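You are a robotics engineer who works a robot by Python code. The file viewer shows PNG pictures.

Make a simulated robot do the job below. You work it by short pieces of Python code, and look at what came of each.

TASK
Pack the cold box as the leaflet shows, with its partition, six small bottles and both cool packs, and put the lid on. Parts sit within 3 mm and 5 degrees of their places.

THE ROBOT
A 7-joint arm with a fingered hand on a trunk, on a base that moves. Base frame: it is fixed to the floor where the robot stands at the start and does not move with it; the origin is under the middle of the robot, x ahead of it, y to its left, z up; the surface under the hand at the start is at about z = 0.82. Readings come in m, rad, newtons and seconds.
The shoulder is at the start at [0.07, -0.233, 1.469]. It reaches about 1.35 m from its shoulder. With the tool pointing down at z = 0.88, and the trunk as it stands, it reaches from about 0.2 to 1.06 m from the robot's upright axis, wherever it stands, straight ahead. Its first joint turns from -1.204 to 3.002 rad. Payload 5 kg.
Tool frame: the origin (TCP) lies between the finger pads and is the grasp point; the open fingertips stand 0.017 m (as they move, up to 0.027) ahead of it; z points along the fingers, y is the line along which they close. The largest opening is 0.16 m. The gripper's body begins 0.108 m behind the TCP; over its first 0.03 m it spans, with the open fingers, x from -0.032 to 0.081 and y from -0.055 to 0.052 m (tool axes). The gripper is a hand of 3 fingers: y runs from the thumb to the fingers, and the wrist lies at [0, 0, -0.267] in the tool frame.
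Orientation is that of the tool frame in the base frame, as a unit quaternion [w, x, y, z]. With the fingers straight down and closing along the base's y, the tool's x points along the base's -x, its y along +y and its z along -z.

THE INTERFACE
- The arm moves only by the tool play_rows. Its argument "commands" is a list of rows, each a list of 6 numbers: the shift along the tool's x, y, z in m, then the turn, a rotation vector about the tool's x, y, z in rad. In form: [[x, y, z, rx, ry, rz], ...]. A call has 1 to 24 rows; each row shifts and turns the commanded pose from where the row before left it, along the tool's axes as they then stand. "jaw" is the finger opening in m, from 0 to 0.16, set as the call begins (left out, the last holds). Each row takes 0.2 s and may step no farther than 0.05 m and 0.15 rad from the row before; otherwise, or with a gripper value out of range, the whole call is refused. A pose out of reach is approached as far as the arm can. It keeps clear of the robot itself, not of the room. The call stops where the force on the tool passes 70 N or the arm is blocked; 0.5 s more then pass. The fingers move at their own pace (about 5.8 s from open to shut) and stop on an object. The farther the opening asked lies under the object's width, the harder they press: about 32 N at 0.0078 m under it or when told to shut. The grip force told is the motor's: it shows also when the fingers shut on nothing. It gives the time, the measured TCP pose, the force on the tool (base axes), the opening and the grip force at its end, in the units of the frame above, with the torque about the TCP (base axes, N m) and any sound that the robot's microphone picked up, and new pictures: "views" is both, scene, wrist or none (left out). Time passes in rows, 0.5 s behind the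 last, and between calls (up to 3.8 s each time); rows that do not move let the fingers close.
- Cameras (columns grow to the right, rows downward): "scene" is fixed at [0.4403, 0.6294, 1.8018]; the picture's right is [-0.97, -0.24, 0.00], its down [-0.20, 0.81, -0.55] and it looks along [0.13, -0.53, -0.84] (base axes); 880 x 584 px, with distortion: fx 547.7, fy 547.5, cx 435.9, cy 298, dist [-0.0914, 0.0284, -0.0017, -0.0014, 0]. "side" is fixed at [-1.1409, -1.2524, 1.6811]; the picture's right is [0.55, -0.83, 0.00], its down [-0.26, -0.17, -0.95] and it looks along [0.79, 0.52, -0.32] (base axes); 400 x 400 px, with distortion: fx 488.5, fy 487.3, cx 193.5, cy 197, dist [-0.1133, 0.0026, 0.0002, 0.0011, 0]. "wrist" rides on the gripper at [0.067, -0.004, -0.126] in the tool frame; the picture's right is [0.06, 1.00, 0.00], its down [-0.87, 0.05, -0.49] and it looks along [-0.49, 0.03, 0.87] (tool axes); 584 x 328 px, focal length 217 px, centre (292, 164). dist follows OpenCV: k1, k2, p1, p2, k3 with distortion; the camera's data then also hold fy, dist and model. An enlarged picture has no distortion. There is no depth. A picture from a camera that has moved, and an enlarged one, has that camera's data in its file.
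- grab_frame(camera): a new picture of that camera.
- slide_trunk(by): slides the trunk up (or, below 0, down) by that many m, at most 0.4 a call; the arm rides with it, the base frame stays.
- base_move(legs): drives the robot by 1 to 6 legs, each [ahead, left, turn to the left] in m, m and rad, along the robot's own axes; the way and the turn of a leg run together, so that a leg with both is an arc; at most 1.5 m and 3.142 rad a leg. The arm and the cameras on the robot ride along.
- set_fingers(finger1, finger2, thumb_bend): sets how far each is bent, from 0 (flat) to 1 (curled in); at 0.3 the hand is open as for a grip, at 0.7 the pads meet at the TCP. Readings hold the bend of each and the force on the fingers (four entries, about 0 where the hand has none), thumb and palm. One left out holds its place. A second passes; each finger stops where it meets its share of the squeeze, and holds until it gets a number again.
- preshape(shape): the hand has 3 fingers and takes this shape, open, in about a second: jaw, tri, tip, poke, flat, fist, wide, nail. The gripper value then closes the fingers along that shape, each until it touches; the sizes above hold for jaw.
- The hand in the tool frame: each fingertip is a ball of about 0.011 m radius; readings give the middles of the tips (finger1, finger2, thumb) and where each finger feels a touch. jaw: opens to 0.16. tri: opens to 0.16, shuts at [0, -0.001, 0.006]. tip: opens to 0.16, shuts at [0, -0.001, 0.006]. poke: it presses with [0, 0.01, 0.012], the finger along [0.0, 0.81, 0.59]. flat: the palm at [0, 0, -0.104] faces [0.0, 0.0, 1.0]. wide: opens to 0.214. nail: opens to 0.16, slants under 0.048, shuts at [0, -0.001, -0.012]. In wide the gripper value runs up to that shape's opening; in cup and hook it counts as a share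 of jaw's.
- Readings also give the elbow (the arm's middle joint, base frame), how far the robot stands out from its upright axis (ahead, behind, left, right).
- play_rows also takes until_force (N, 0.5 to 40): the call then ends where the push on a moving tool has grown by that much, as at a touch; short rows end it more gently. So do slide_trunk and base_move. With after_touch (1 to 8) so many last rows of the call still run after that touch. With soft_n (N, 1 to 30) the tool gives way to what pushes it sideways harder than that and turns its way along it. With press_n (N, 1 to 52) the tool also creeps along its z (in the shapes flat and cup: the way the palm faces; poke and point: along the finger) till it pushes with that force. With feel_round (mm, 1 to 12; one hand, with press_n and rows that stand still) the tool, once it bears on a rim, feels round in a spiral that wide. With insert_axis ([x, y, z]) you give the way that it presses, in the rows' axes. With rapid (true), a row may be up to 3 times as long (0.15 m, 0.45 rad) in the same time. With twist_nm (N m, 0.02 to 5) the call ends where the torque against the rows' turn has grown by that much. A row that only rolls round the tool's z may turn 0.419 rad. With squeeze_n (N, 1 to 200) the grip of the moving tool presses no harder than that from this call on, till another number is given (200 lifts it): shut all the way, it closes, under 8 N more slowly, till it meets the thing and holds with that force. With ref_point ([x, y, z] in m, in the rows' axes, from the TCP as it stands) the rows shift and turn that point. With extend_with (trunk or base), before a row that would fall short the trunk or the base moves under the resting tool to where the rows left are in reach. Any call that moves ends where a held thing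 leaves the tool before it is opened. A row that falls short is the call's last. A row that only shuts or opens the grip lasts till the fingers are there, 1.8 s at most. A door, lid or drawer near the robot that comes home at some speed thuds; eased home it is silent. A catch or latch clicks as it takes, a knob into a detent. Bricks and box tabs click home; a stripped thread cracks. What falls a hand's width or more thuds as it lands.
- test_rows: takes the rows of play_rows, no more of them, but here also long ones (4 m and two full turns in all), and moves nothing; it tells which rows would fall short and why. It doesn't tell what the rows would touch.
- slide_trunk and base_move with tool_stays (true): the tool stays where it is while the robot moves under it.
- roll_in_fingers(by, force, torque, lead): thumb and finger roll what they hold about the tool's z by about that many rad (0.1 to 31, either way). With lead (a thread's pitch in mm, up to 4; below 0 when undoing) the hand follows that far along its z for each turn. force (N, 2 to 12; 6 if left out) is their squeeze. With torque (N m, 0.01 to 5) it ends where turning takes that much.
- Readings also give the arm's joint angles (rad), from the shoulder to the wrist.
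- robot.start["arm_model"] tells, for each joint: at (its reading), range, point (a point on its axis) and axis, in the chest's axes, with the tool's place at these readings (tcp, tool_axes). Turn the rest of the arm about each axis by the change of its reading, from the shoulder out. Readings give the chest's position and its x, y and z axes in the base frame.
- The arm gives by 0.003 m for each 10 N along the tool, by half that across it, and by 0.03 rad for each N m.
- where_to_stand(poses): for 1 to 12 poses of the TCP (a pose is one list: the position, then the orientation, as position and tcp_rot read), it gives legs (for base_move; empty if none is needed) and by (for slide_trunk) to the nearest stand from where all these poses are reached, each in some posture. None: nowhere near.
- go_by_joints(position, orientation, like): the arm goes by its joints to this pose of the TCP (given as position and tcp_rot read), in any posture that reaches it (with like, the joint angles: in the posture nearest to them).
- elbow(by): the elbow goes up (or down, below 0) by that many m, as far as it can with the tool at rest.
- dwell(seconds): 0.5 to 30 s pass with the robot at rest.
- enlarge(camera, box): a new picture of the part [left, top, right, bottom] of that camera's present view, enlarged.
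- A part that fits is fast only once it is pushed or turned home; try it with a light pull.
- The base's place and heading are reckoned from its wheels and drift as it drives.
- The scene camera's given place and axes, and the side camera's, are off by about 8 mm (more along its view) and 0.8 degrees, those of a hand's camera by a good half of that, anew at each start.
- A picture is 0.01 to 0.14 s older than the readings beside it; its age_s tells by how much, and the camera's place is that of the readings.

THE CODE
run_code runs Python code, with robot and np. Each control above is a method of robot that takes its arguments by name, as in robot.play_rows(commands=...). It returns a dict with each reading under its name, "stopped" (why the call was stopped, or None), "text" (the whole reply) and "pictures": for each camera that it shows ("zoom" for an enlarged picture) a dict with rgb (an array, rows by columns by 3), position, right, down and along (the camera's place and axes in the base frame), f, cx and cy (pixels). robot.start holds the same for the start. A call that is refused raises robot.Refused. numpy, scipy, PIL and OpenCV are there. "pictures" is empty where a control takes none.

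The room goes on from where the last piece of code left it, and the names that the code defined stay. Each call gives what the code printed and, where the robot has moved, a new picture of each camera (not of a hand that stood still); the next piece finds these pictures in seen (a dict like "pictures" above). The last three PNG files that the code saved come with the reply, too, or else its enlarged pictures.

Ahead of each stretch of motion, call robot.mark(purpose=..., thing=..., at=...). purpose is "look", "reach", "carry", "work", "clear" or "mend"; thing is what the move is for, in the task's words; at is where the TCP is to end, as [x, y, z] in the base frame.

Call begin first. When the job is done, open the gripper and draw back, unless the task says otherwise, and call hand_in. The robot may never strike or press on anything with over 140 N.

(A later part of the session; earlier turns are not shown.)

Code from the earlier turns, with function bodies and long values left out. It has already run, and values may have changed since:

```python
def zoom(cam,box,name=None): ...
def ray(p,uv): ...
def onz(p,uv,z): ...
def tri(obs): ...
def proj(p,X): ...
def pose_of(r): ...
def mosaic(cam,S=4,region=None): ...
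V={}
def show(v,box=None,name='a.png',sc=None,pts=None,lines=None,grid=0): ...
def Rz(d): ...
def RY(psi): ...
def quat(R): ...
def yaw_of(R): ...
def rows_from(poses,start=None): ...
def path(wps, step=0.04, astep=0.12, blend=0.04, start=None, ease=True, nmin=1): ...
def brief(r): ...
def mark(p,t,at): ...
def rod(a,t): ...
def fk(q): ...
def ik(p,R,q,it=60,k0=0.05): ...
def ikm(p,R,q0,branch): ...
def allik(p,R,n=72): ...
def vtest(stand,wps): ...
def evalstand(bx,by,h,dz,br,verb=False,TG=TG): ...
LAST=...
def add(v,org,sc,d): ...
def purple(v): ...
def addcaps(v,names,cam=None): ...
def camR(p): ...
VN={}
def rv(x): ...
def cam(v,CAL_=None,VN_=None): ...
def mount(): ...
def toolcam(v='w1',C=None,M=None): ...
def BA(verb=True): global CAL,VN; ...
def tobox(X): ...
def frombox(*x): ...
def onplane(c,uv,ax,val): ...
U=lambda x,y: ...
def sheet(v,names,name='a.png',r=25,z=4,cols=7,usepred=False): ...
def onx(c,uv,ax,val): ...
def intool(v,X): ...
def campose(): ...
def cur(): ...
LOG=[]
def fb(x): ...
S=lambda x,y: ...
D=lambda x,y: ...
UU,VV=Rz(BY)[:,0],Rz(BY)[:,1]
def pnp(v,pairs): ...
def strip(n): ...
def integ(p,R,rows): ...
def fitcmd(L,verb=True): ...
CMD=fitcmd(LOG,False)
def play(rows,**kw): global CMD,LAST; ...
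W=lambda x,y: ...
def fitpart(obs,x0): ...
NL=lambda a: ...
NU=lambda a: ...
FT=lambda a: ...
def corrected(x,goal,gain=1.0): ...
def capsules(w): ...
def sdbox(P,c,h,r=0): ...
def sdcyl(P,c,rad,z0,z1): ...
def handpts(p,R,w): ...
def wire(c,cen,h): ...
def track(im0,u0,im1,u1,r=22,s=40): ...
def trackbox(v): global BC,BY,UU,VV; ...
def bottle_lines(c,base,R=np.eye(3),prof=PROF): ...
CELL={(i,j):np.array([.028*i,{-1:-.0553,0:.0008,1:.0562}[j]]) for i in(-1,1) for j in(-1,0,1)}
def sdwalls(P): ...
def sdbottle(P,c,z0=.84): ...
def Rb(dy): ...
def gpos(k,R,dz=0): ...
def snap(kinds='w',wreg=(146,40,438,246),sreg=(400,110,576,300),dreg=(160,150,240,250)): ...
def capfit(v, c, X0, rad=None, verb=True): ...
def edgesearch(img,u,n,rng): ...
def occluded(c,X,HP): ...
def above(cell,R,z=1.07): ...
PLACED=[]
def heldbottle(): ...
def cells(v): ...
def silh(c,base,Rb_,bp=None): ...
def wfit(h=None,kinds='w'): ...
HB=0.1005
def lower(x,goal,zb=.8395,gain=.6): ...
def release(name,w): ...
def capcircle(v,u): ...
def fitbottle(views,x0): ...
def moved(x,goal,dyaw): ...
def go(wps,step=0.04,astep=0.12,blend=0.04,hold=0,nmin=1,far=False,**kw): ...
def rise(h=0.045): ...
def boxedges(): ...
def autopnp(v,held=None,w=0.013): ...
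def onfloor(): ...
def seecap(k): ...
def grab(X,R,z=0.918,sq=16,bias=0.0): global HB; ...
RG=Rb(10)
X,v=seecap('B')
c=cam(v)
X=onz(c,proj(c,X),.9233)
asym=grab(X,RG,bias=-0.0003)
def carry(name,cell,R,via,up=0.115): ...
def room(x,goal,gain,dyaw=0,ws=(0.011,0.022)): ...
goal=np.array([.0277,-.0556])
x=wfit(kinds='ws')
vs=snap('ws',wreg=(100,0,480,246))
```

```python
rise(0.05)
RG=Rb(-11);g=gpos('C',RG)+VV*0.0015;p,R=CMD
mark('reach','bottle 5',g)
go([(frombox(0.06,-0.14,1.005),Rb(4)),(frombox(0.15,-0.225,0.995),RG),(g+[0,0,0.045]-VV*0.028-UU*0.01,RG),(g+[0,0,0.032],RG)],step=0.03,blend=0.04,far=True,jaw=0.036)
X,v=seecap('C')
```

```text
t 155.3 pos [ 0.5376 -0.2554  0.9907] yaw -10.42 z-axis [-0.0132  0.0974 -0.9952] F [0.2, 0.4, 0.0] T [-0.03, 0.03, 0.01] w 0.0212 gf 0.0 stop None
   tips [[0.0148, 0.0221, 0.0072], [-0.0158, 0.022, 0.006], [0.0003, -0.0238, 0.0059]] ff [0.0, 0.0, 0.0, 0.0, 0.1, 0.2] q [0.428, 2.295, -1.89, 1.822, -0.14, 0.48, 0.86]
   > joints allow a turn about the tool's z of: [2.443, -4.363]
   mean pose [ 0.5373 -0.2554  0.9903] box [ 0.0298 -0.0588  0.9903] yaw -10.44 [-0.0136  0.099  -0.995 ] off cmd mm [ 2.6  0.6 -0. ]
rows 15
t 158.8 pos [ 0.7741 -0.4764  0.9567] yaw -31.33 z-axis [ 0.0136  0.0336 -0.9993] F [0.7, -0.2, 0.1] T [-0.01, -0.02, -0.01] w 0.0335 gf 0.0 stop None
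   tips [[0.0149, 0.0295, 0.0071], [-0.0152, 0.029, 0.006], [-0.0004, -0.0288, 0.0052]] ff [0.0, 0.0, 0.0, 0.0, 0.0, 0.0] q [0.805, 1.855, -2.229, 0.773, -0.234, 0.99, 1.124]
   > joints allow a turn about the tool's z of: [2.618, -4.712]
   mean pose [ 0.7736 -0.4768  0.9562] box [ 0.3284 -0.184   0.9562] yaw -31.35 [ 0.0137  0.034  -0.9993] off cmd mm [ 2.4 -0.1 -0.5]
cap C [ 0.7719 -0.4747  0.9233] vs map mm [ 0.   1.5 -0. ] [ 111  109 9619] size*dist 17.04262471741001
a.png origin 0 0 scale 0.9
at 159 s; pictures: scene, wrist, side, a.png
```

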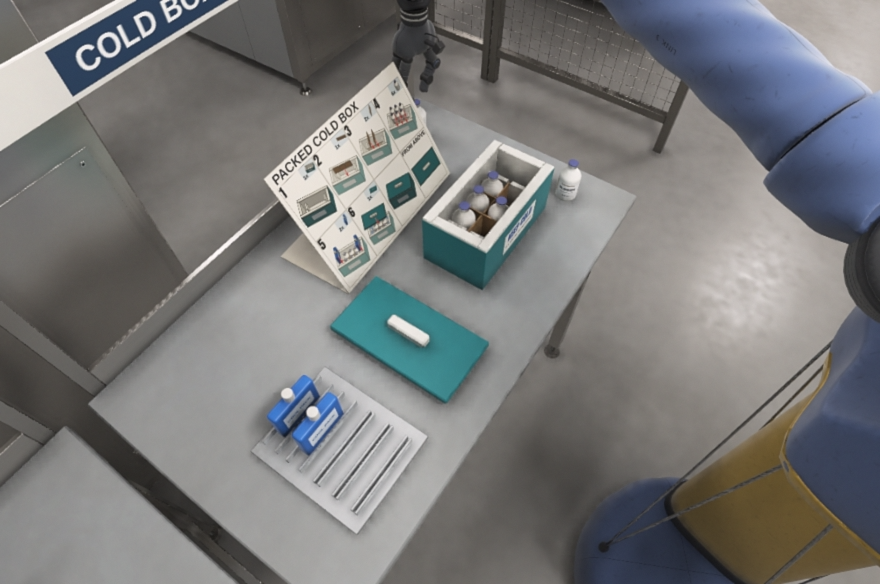

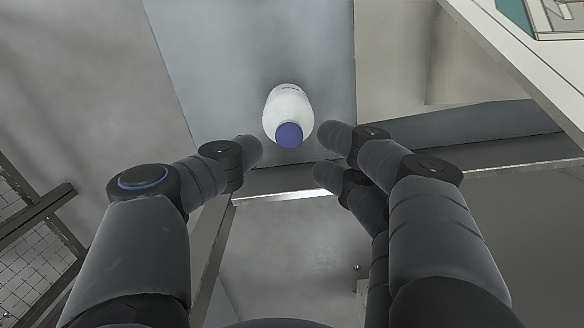

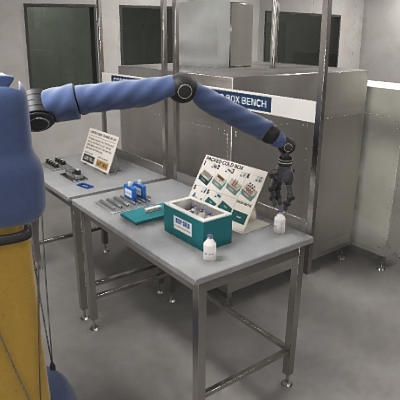

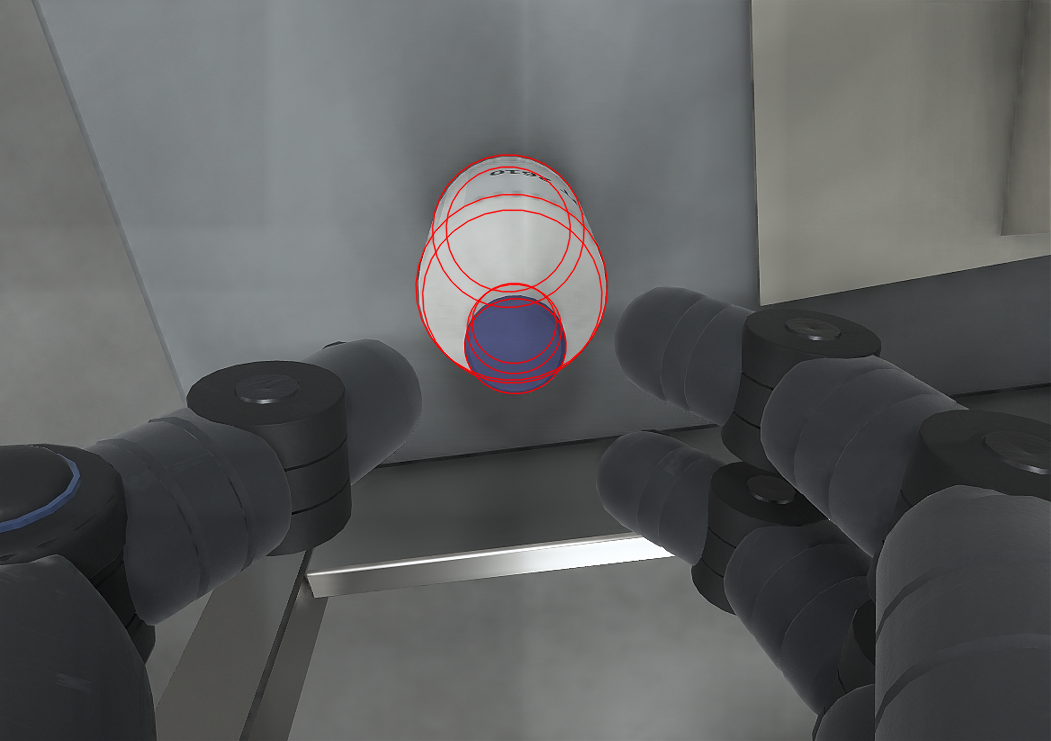

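```python
asym=grab(X,RG,z=0.9192,bias=0.0003)
assert -0.004<asym<0.009
carry('bottle 5',(-1,1),RG,[(0.24,-0.222,1.0),(0.12,-0.20,1.075),(0.0,-0.06,1.082)],up=0.035)
x=wfit(kinds='wsd')
```

```text
t 160.8 pos [ 0.7715 -0.4764  0.9237] yaw -31.33 z-axis [ 0.0155  0.033  -0.9993] F [-0.6, 0.7, 0.6] T [-0.01, -0.05, -0.01] w 0.0335 gf 0.1 stop None
   tips [[0.0149, 0.0295, 0.0071], [-0.0152, 0.029, 0.006], [-0.0004, -0.0288, 0.0052]] ff [0.0, 0.0, 0.0, 0.1, 0.1, 0.0] q [0.92, 1.829, -2.344, 0.754, -0.216, 0.969, 1.133]
   > joints allow a turn about the tool's z of: [2.443, -4.538]
   mean pose [ 0.7711 -0.4764  0.9235] box [ 0.326  -0.1844  0.9235] yaw -31.32 [ 0.0163  0.0333 -0.9993] off cmd mm [-0.   0.4 -1.1]
cap in tool [-0.0012  0.0026  0.0002] err mm [-1.5  0.2  0. ] [580.9186 473.4034] 66.6136245727539
t 161.5 pos [ 0.7718 -0.4787  0.9245] yaw -31.33 z-axis [ 0.0136  0.0336 -0.9993] F [0.0, -0.7, -0.4] T [0.0, 0.04, 0.04] w 0.0276 gf 0.1 stop None
   tips [[0.0152, 0.0249, 0.0062], [-0.0148, 0.0244, 0.0064], [-0.0002, -0.0237, 0.0044]] ff [0.0, 0.1, 0.0, 0.1, 0.1, 0.0] q [0.93, 1.826, -2.36, 0.742, -0.215, 0.979, 1.134]
   > joints allow a turn about the tool's z of: [2.443, -4.538]
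   mean pose [ 0.7719 -0.4783  0.9238] box [ 0.3273 -0.1859  0.9238] yaw -31.29 [ 0.0152  0.0352 -0.9993] off cmd mm [-0.7 -0.8 -0.8]
t 162.9 pos [ 0.7716 -0.4784  0.9243] yaw -31.33 z-axis [ 0.0155  0.033  -0.9993] F [0.3, 0.5, 0.2] T [-0.02, -0.05, -0.02] w 0.0101 gf 11.0 stop None
   tips [[0.0144, 0.0159, 0.0058], [-0.0155, 0.0163, 0.0062], [0.0, -0.0163, 0.0047]] ff [6.3, 6.2, 0.0, 0.1, 10.3, 0.0] q [0.929, 1.826, -2.356, 0.744, -0.215, 0.976, 1.133]
   > mean force: [-0.15, -0.18, 0.2]
   > touch: [[0.0096, 0.0107, 0.006], [-0.0096, 0.0114, 0.0055], [0.0001, -0.0065, 0.0044]]
   > joints allow a turn about the tool's z of: [2.443, -4.538]
   mean pose [ 0.7717 -0.4779  0.9237] box [ 0.327  -0.1856  0.9237] yaw -31.28 [ 0.0163  0.0346 -0.9993] off cmd mm [-0.9 -0.5 -1. ]
HB 0.0984432994313581
asym -0.0003999999999999976
rows 21
t 168.2 pos [ 0.5265 -0.1256  1.0719] yaw -31.69 z-axis [ 0.0142  0.0355 -0.9993] F [0.6, 1.0, -1.7] T [0.01, -0.02, 0.01] w 0.0105 gf 16.0 stop None
   tips [[0.0144, 0.0159, 0.0058], [-0.0145, 0.0154, 0.0056], [0.0002, -0.0156, 0.0039]] ff [8.5, 8.6, 0.0, 0.1, 13.9, 0.0] q [0.419, 2.471, -1.606, 2.114, -0.38, 0.325, 1.344]
   > touch: [[0.009, 0.0113, 0.0059], [-0.0093, 0.0097, 0.0059], [-0.0002, -0.0055, 0.0047]]
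   > joints allow a turn about the tool's z of: [1.745, -4.538]
   mean pose [ 0.5268 -0.1248  1.0713] box [-0.0255  0.0599  1.0713] yaw -31.71 [ 0.0157  0.0356 -0.9992] off cmd mm [ 5.   1.6 -0.3]
autopnp [-0.0005 -0.0038 -0.0012] [-0.0001 -0.0003  0.0003] 50 med 0.44
{(0, -0.04): -0.027, (0, -0.02): -0.0272, (0, 0.015): -0.0272, (1, -0.04): 0.0296, (1, -0.02): 0.0288}
a.png origin 0 0 scale 0.7
bottle base [-0.0256  0.0611  0.9677] rot deg(u,v) [-0.5613 -0.0121] n {'w49': 39, 's49': 41, 'd49': 42} med res 0.51 cap res [ 0.2 -0.1] 66.1
at 168 s; pictures: scene, wrist, side, a.png, c.png
```

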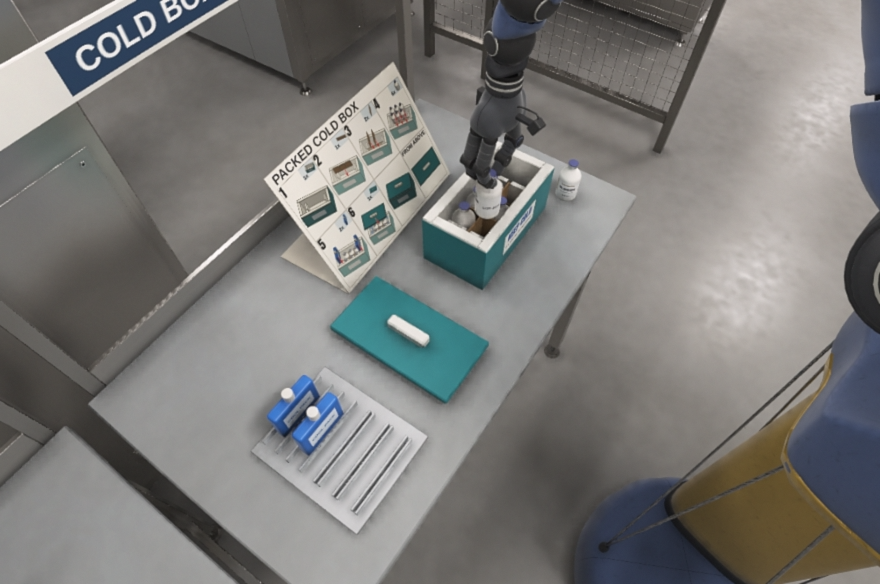

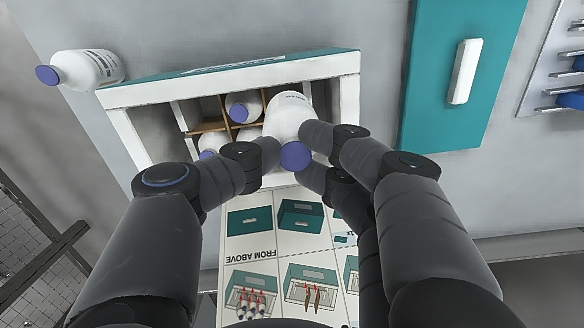

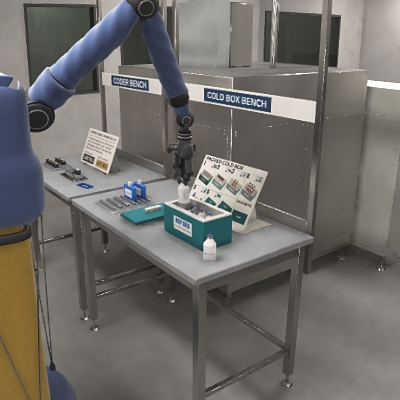

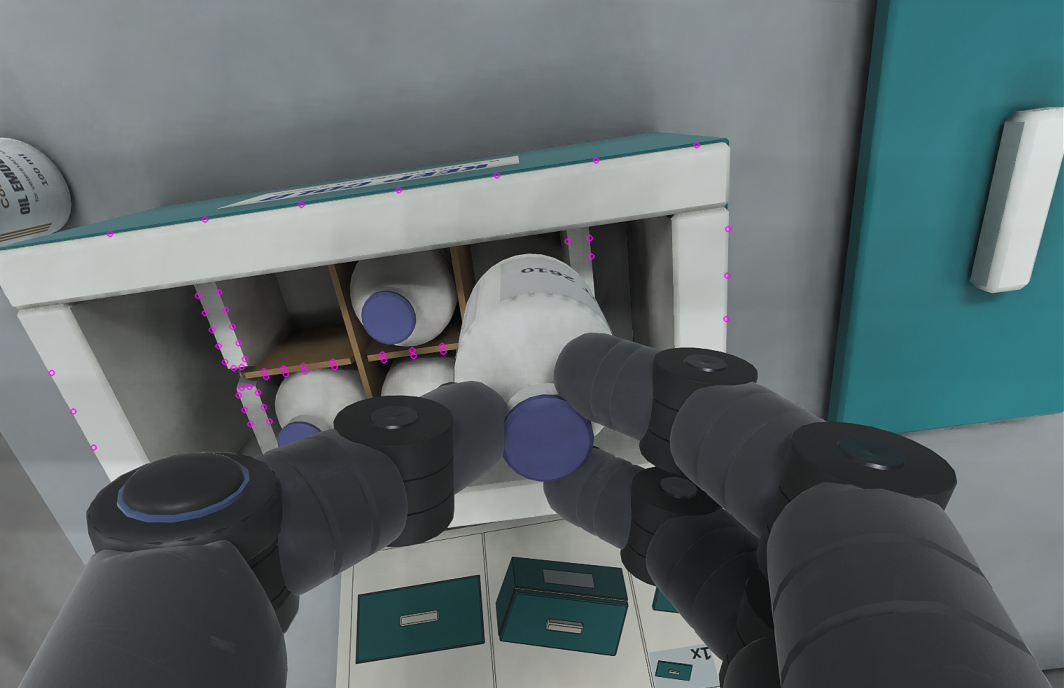

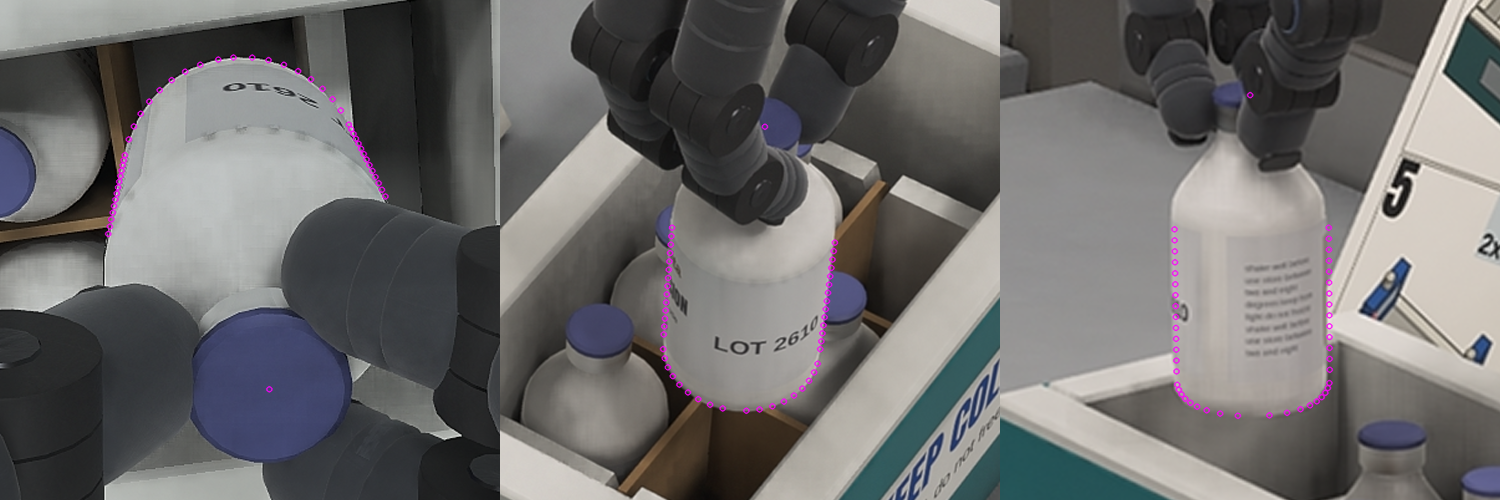

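```python
def play(rows,**kw):
    global LAST,CMD
    for i in range(0,len(rows),24):
        LAST=robot.play_rows(commands=rows[i:i+24],**kw)
        if LAST['stopped']: break
    brief(LAST);p,R=campose();LOG.append((rows,pose_of(LAST),(p,R)))
    CMD=integ(*CMD,rows);m=cur();e=m[0]-CMD[0]
    print('   mean pose',m[0],'box',tobox(m[0]),'yaw %.2f'%yaw_of(m[1]),m[1][:,2],'off cmd mm',(e*1000).round(1))
    if np.linalg.norm(e[:2])>0.008: CMD=m;print('   CMD reset')
    elif LAST['stopped']: CMD=(np.r_[CMD[0][:2],m[0][2]],CMD[1])
    return LAST
goal=np.array([-.0278,.0562])
r=go([corrected(x,(-.0267,goal[1],.958),.6),corrected(x,(-.027,goal[1],.917),.6)],step=0.011,blend=0.004)
x=wfit(kinds='ws');print(room(x,goal,0))
```

```text
t 169.7 pos [ 0.5225 -0.1301  1.0191] yaw -31.69 z-axis [ 0.0235  0.039  -0.999 ] F [-0.7, 0.6, -1.5] T [0.01, 0.02, -0.05] w 0.0105 gf 15.9 stop None
   tips [[0.0144, 0.0159, 0.0058], [-0.0145, 0.0154, 0.0056], [0.0002, -0.0156, 0.0039]] ff [8.4, 8.6, 0.0, 0.0, 14.0, 0.0] q [0.452, 2.393, -1.672, 2.098, -0.349, 0.25, 1.33]
   > touch: [[0.0088, 0.0113, 0.0063], [-0.0093, 0.01, 0.0063], [-0.0001, -0.0062, 0.0048]]
   > joints allow a turn about the tool's z of: [1.745, -4.538]
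   mean pose [ 0.5229 -0.1298  1.0192] box [-0.0275  0.054   1.0192] yaw -31.70 [ 0.0238  0.039  -0.999 ] off cmd mm [ 1.5  0.7 -1.5]
autopnp [ 0.0002 -0.0027 -0.0009] [-0.0002 -0.0002  0.0005] 29 med 0.28
{(0, -0.04): -0.0272, (0, -0.02): -0.0272}
a.png origin 0 0 scale 0.7
bottle base [-0.0266  0.0562  0.9164] rot deg(u,v) [-0.1556  0.7979] n {'w50': 23, 's50': 30} med res 0.49 cap res [-0.1 -0.3] 72.9
[ 3.2  1.2  4.3 -0.7]
at 170 s; pictures: scene, wrist, side, a.png, c.png
```

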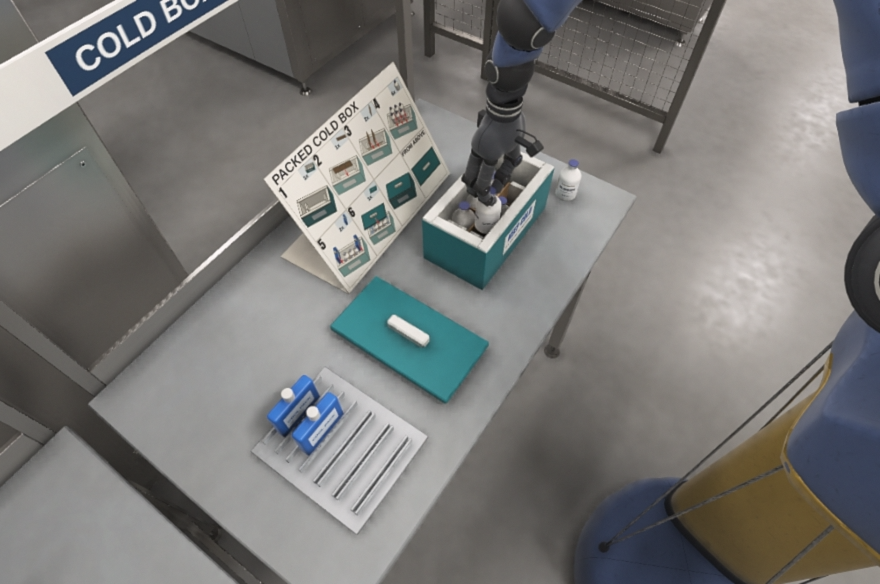

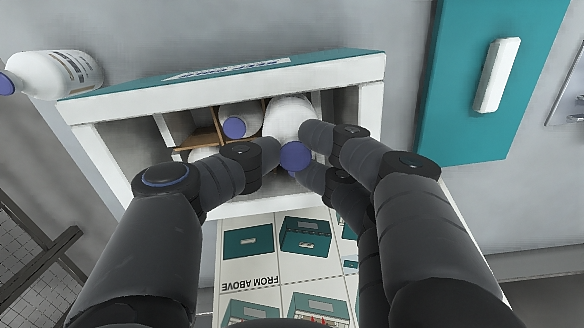

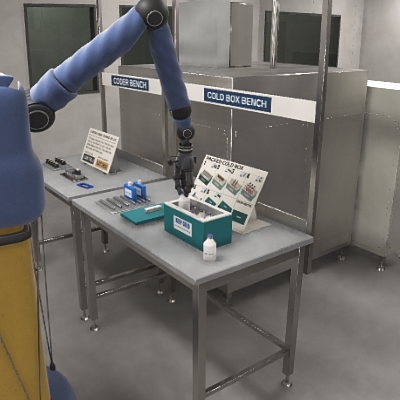

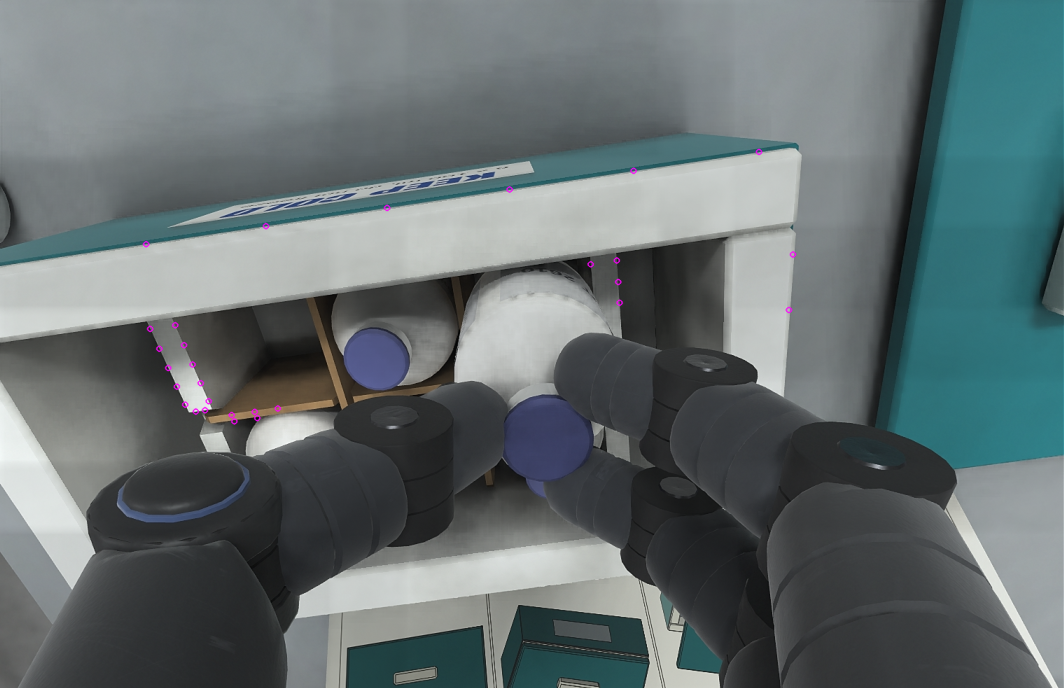

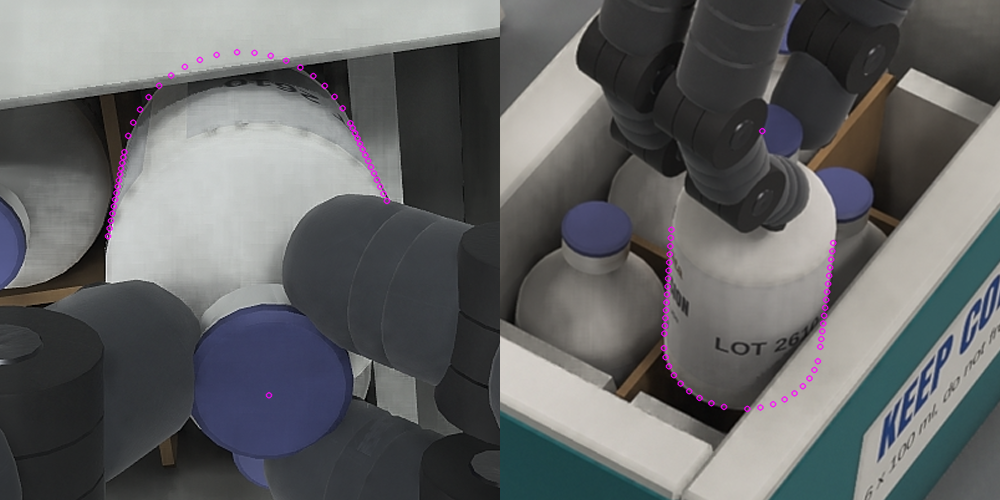

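```python
r=lower(x,np.array([-.0278,.0567]),zb=.839,gain=0)
assert onfloor()
release('bottle 5',0.0205);PLACED.append((-1,1))
vs=snap('ws',wreg=(100,0,480,246));show(vs[0],sc=.7);trackbox(vs[1]);show(vs[1],name='b.png')
```

```text
t 173.7 pos [ 0.5215 -0.13    0.9427] yaw -31.69 z-axis [ 0.0235  0.039  -0.999 ] F [0.5, -0.7, 0.7] T [-0.02, 0.03, 0.03] w 0.0099 gf 15.8 stop stopped in row 15: the force on the tool changed by as much as was asked; the commanded pose now lies on the row's line, as far along as the tool got
   tips [[0.0144, 0.0159, 0.0058], [-0.0145, 0.0154, 0.0056], [0.0002, -0.0156, 0.0039]] ff [8.2, 9.7, 0.0, 0.1, 13.9, 0.0] q [0.49, 2.267, -1.759, 2.054, -0.3, 0.157, 1.325]
   > touch: [[0.0095, 0.0106, 0.0062], [-0.0093, 0.0104, 0.0055], [0.0006, -0.0064, 0.0052]]
   > joints allow a turn about the tool's z of: [1.745, -4.538]
   > stopped in row 15: the force on the tool changed by as much as was asked; the commanded pose now lies on the row's line, as far along as the tool got
   mean pose [ 0.5218 -0.1299  0.9432] box [-0.0285  0.0535  0.9432] yaw -31.68 [ 0.0236  0.0398 -0.9989] off cmd mm [ 0.7 -0.7  0.6]
base z by readings 0.8396
t 175.0 pos [ 0.5213 -0.1304  0.9434] yaw -31.69 z-axis [ 0.0235  0.039  -0.999 ] F [0.3, -0.6, -0.3] T [0.01, -0.01, -0.03] w 0.0188 gf 0.1 stop None
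   tips [[0.0156, 0.0215, 0.007], [-0.0145, 0.0198, 0.0061], [0.0002, -0.0208, 0.005]] ff [0.0, 0.2, 0.0, 0.0, 0.1, 0.0] q [0.49, 2.267, -1.761, 2.054, -0.3, 0.155, 1.325]
   > mean force: [0.27, -0.24, 0.26]
   > joints allow a turn about the tool's z of: [1.745, -4.538]
   mean pose [ 0.5215 -0.1307  0.9438] box [-0.0284  0.0526  0.9438] yaw -31.69 [ 0.0242  0.0389 -0.999 ] off cmd mm [ 0.4 -1.5  0.6]
a.png origin 0 0 scale 0.7
box [  0.5299  -0.1899 -20.3844] moved [ 1.4 -0.8] 0.26 ['bFL', 'bFR', 'bBL', 'kTL', 'kTR', 'kBL', 'kBR'] 0.3
b.png origin 0 0 scale 1.0526315789473684
at 175 s; pictures: scene, wrist, side, a.png, b.png
```

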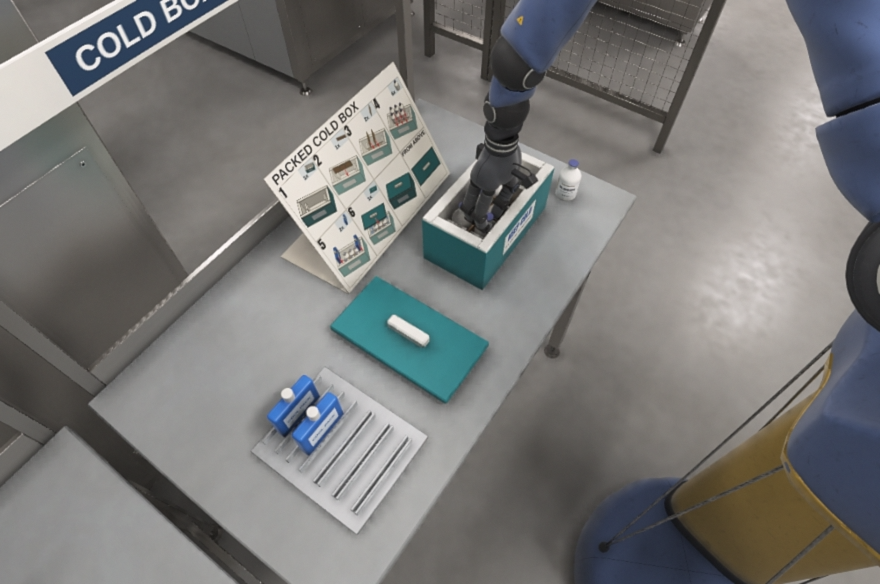

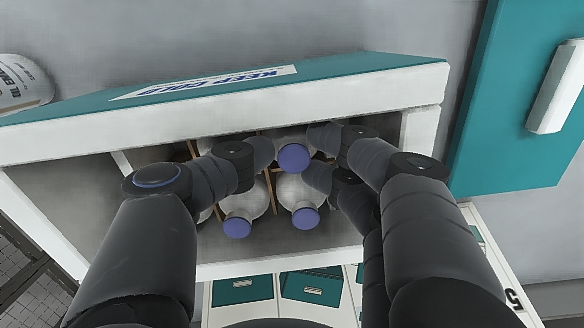

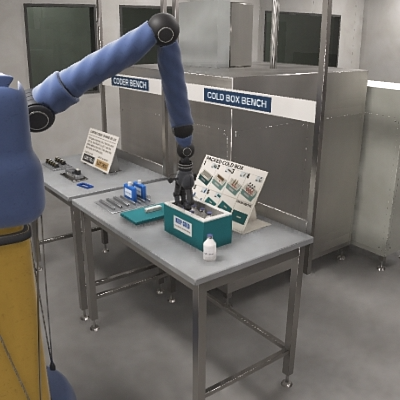

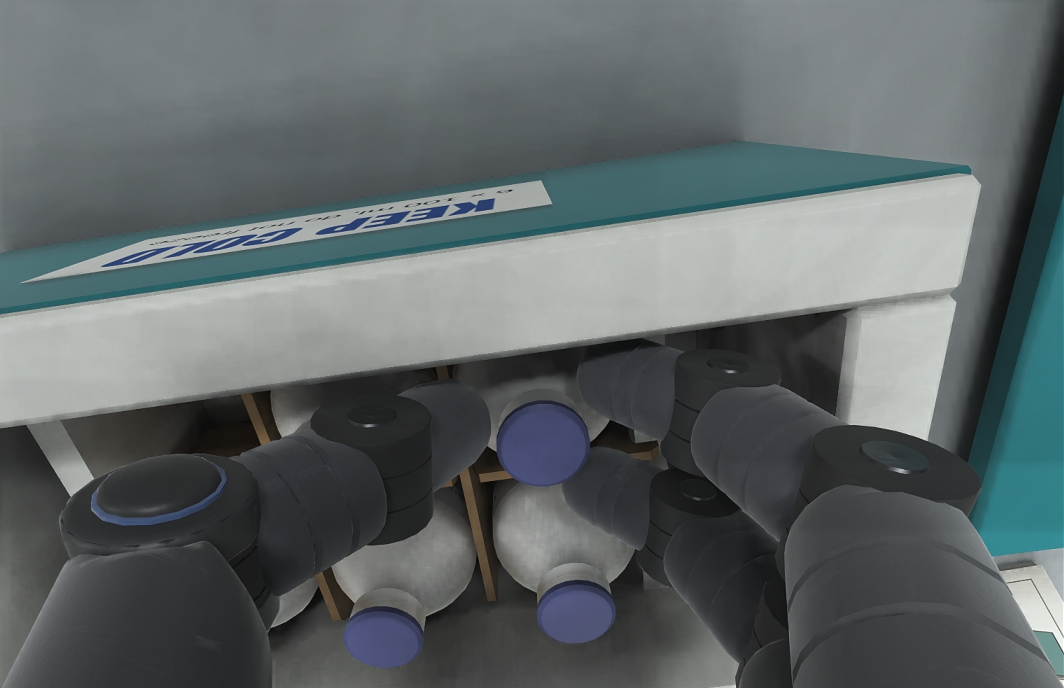

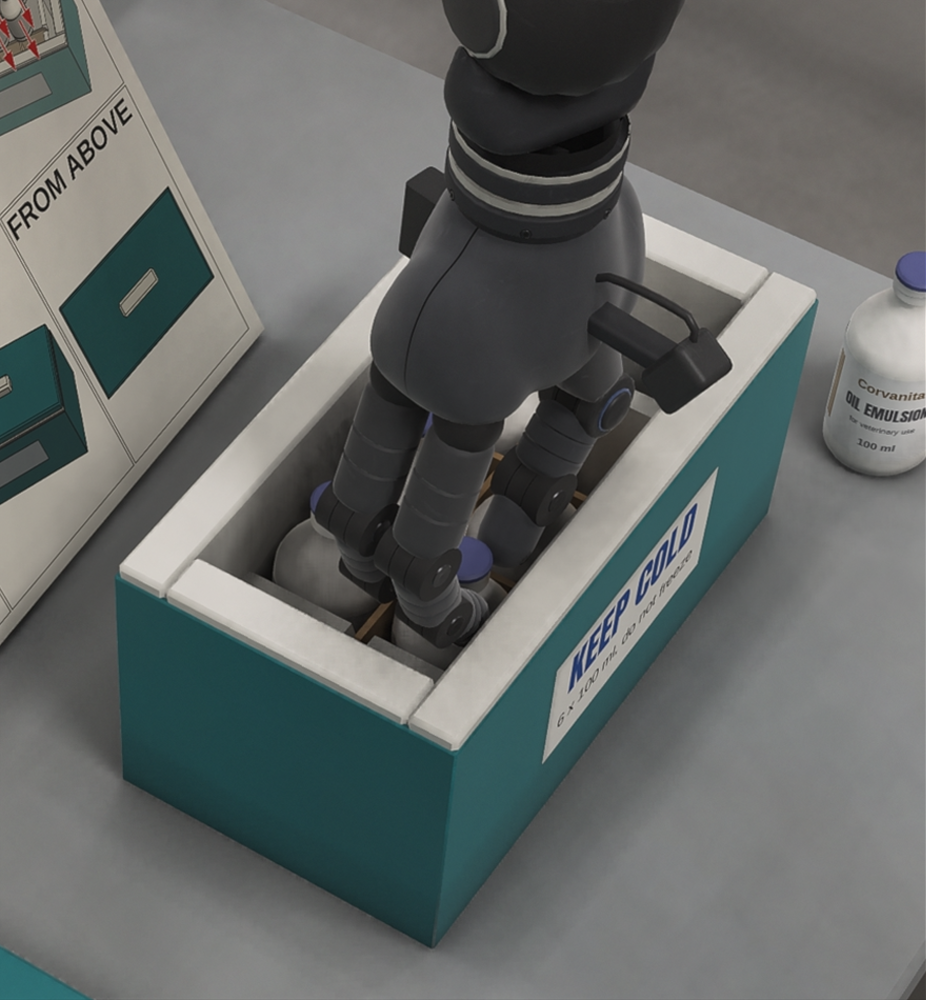

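```python
rise(0.05)
RG=Rb(-11);g=gpos('A',RG)+VV*0.0015;p,R=CMD
mark('reach','bottle 6',g)
go([(frombox(-0.05,-0.04,1.005),RG),(g+[0,0,0.075],RG),(g+[0,0,0.03],RG)],step=0.03,blend=0.035,far=True,jaw=0.036)
X,v=seecap('A')
```

```text
t 176.3 pos [ 0.5214 -0.1301  0.9938] yaw -31.69 z-axis [ 0.0235  0.039  -0.999 ] F [0.4, 0.1, -0.1] T [-0.03, 0.01, -0.02] w 0.0199 gf 0.1 stop None
   tips [[0.0156, 0.0215, 0.007], [-0.0153, 0.0211, 0.0063], [0.0, -0.0218, 0.0052]] ff [0.0, 0.0, 0.1, 0.1, 0.1, 0.0] q [0.464, 2.351, -1.703, 2.086, -0.33, 0.215, 1.328]
   > joints allow a turn about the tool's z of: [1.745, -4.538]
   mean pose [ 0.5208 -0.1305  0.9937] box [-0.0292  0.0526  0.9937] yaw -31.66 [ 0.023   0.0385 -0.999 ] off cmd mm [-0.3 -1.3  0.5]
rows 12
t 179.2 pos [ 0.3652 -0.3533  0.9558] yaw -31.58 z-axis [ 0.0167  0.0369 -0.9992] F [0.3, 0.3, 0.5] T [-0.02, 0.05, -0.04] w 0.0352 gf 0.1 stop None
   tips [[0.015, 0.028, 0.0076], [-0.0147, 0.0288, 0.0062], [0.001, -0.0302, 0.0045]] ff [0.0, 0.1, 0.0, 0.0, 0.0, 0.1] q [0.663, 2.409, -2.262, 1.894, -0.112, 0.326, 0.967]
   > joints allow a turn about the tool's z of: [2.094, -4.363]
   mean pose [ 0.3651 -0.3536  0.9559] box [-0.0975 -0.2108  0.9559] yaw -31.55 [ 0.0173  0.0363 -0.9992] off cmd mm [0.2 0.9 1.2]
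cap A [ 0.3661 -0.352   0.9233] vs map mm [0.4 1.8 0. ] [ 112  108 9515] size*dist 17.083280464140643
a.png origin 0 0 scale 0.9
at 179 s; pictures: scene, wrist, side, a.png
```

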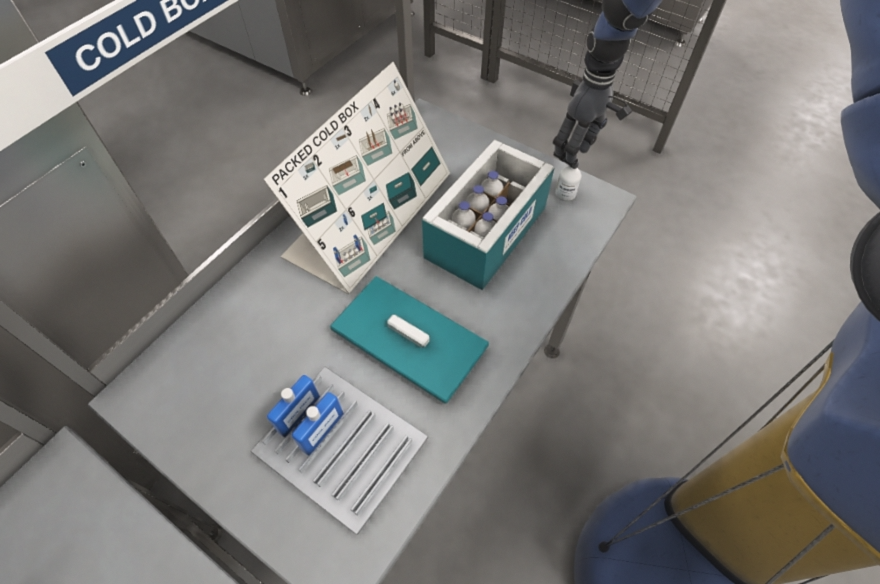

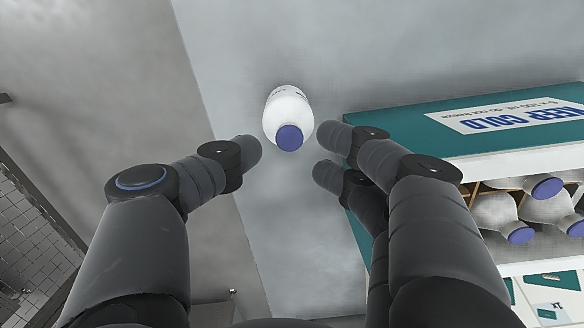

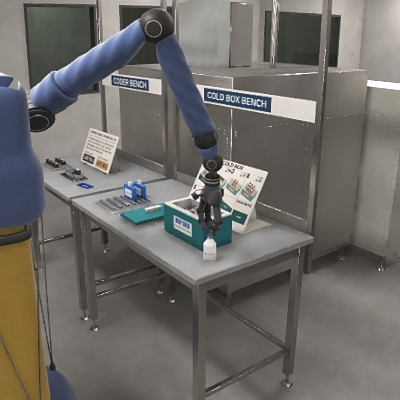

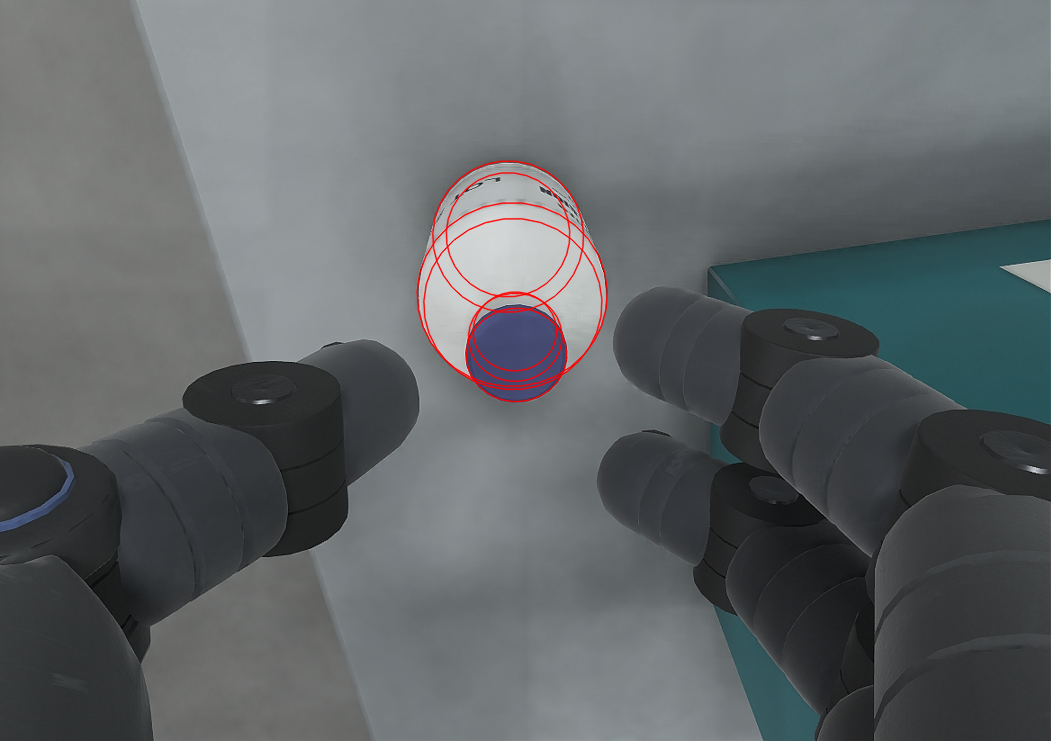

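```python
asym=grab(X,RG,z=0.9188,bias=0.0003)
assert -0.004<asym<0.009
carry('bottle 6',(-1,-1),RG,[(-0.045,-0.10,1.085)],up=0.16)
x=wfit(kinds='wsd')
```

```text
t 180.6 pos [ 0.365  -0.3559  0.9241] yaw -31.58 z-axis [ 0.0167  0.0369 -0.9992] F [0.2, -0.4, 0.5] T [0.01, 0.0, -0.03] w 0.0352 gf 0.1 stop None
   tips [[0.015, 0.028, 0.0076], [-0.0147, 0.0288, 0.0062], [0.001, -0.0302, 0.0045]] ff [0.1, 0.0, 0.0, 0.0, 0.0, 0.0] q [0.71, 2.368, -2.302, 1.869, -0.105, 0.297, 0.967]
   > joints allow a turn about the tool's z of: [2.269, -4.363]
   mean pose [ 0.3654 -0.3557  0.9239] box [-0.0964 -0.2127  0.9239] yaw -31.59 [ 0.0171  0.0353 -0.9992] off cmd mm [-0.5 -0.8  0.5]
cap in tool [0.0018 0.0025 0.0005] err mm [1.5 0.1 0. ] [581.0646 456.2889] 66.27611541748047
t 181.3 pos [ 0.365  -0.3545  0.9241] yaw -31.58 z-axis [ 0.0161  0.0349 -0.9993] F [0.0, 0.6, 0.4] T [-0.01, 0.01, 0.0] w 0.0287 gf 0.0 stop None
   tips [[0.0153, 0.0232, 0.0066], [-0.015, 0.0252, 0.0063], [0.0003, -0.0229, 0.0039]] ff [0.0, 0.0, 0.0, 0.0, 0.1, 0.0] q [0.712, 2.368, -2.304, 1.869, -0.103, 0.295, 0.967]
   > joints allow a turn about the tool's z of: [2.269, -4.363]
   mean pose [ 0.3651 -0.3544  0.9239] box [-0.0972 -0.2116  0.9239] yaw -31.57 [ 0.0173  0.0345 -0.9993] off cmd mm [ 0.4 -0.4  0.5]
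t 183.3 pos [ 0.3664 -0.3533  0.9245] yaw -31.58 z-axis [ 0.018   0.0344 -0.9992] F [0.4, -0.4, -1.0] T [-0.01, -0.02, 0.02] w 0.0136 gf 16.2 stop None
   tips [[0.0149, 0.0147, 0.0043], [-0.0146, 0.0166, 0.0066], [-0.0002, -0.0165, 0.0035]] ff [6.9, 7.8, 0.1, 0.0, 12.3, 0.0] q [0.71, 2.368, -2.3, 1.873, -0.105, 0.293, 0.969]
   > mean force: [-0.12, 0.07, -0.05]
   > touch: [[0.0088, 0.0109, 0.005], [-0.0092, 0.0108, 0.0049], [-0.0001, -0.0064, 0.005]]
   > joints allow a turn about the tool's z of: [2.269, -4.363]
   mean pose [ 0.366  -0.3539  0.9253] box [-0.0965 -0.2107  0.9253] yaw -31.62 [ 0.0179  0.0345 -0.9992] off cmd mm [1.4 0.1 1.8]
HB 0.10004299103862302
asym -0.0019000000000000006
rows 12
t 186.9 pos [ 0.4835 -0.2309  1.0753] yaw -31.58 z-axis [ 0.0161  0.0349 -0.9993] F [0.9, 0.0, -0.5] T [0.0, -0.01, 0.02] w 0.0137 gf 16.0 stop None
   tips [[0.0149, 0.0147, 0.0043], [-0.0146, 0.0166, 0.0066], [-0.0002, -0.0165, 0.0035]] ff [6.7, 8.3, 0.1, 0.0, 12.6, 0.1] q [0.185, 2.449, -1.868, 2.023, 0.049, 0.414, 1.292]
   > touch: [[0.0086, 0.0105, 0.0047], [-0.0088, 0.0115, 0.0044], [0.0007, -0.0067, 0.0048]]
   > joints allow a turn about the tool's z of: [1.92, -4.538]
   mean pose [ 0.4836 -0.2318  1.0755] box [-0.0288 -0.0553  1.0755] yaw -31.61 [ 0.0165  0.0343 -0.9993] off cmd mm [ 0.6 -0.7  2.2]
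autopnp [ 0.001  -0.0006 -0.0024] [-0.     -0.0002  0.0001] 49 med 0.45
{(0, -0.04): -0.0274, (1, -0.04): 0.0288, (1, -0.02): 0.0288, (1, 0.015): 0.0284}
a.png origin 0 0 scale 0.7
bottle base [-0.0267 -0.0545  0.973 ] rot deg(u,v) [-1.5198 -0.3731] n {'w54': 35, 's54': 46, 'd54': 45} med res 0.49 cap res [ 0.1 -0. ] 65.9
at 187 s; pictures: scene, wrist, side, a.png, c.png
```

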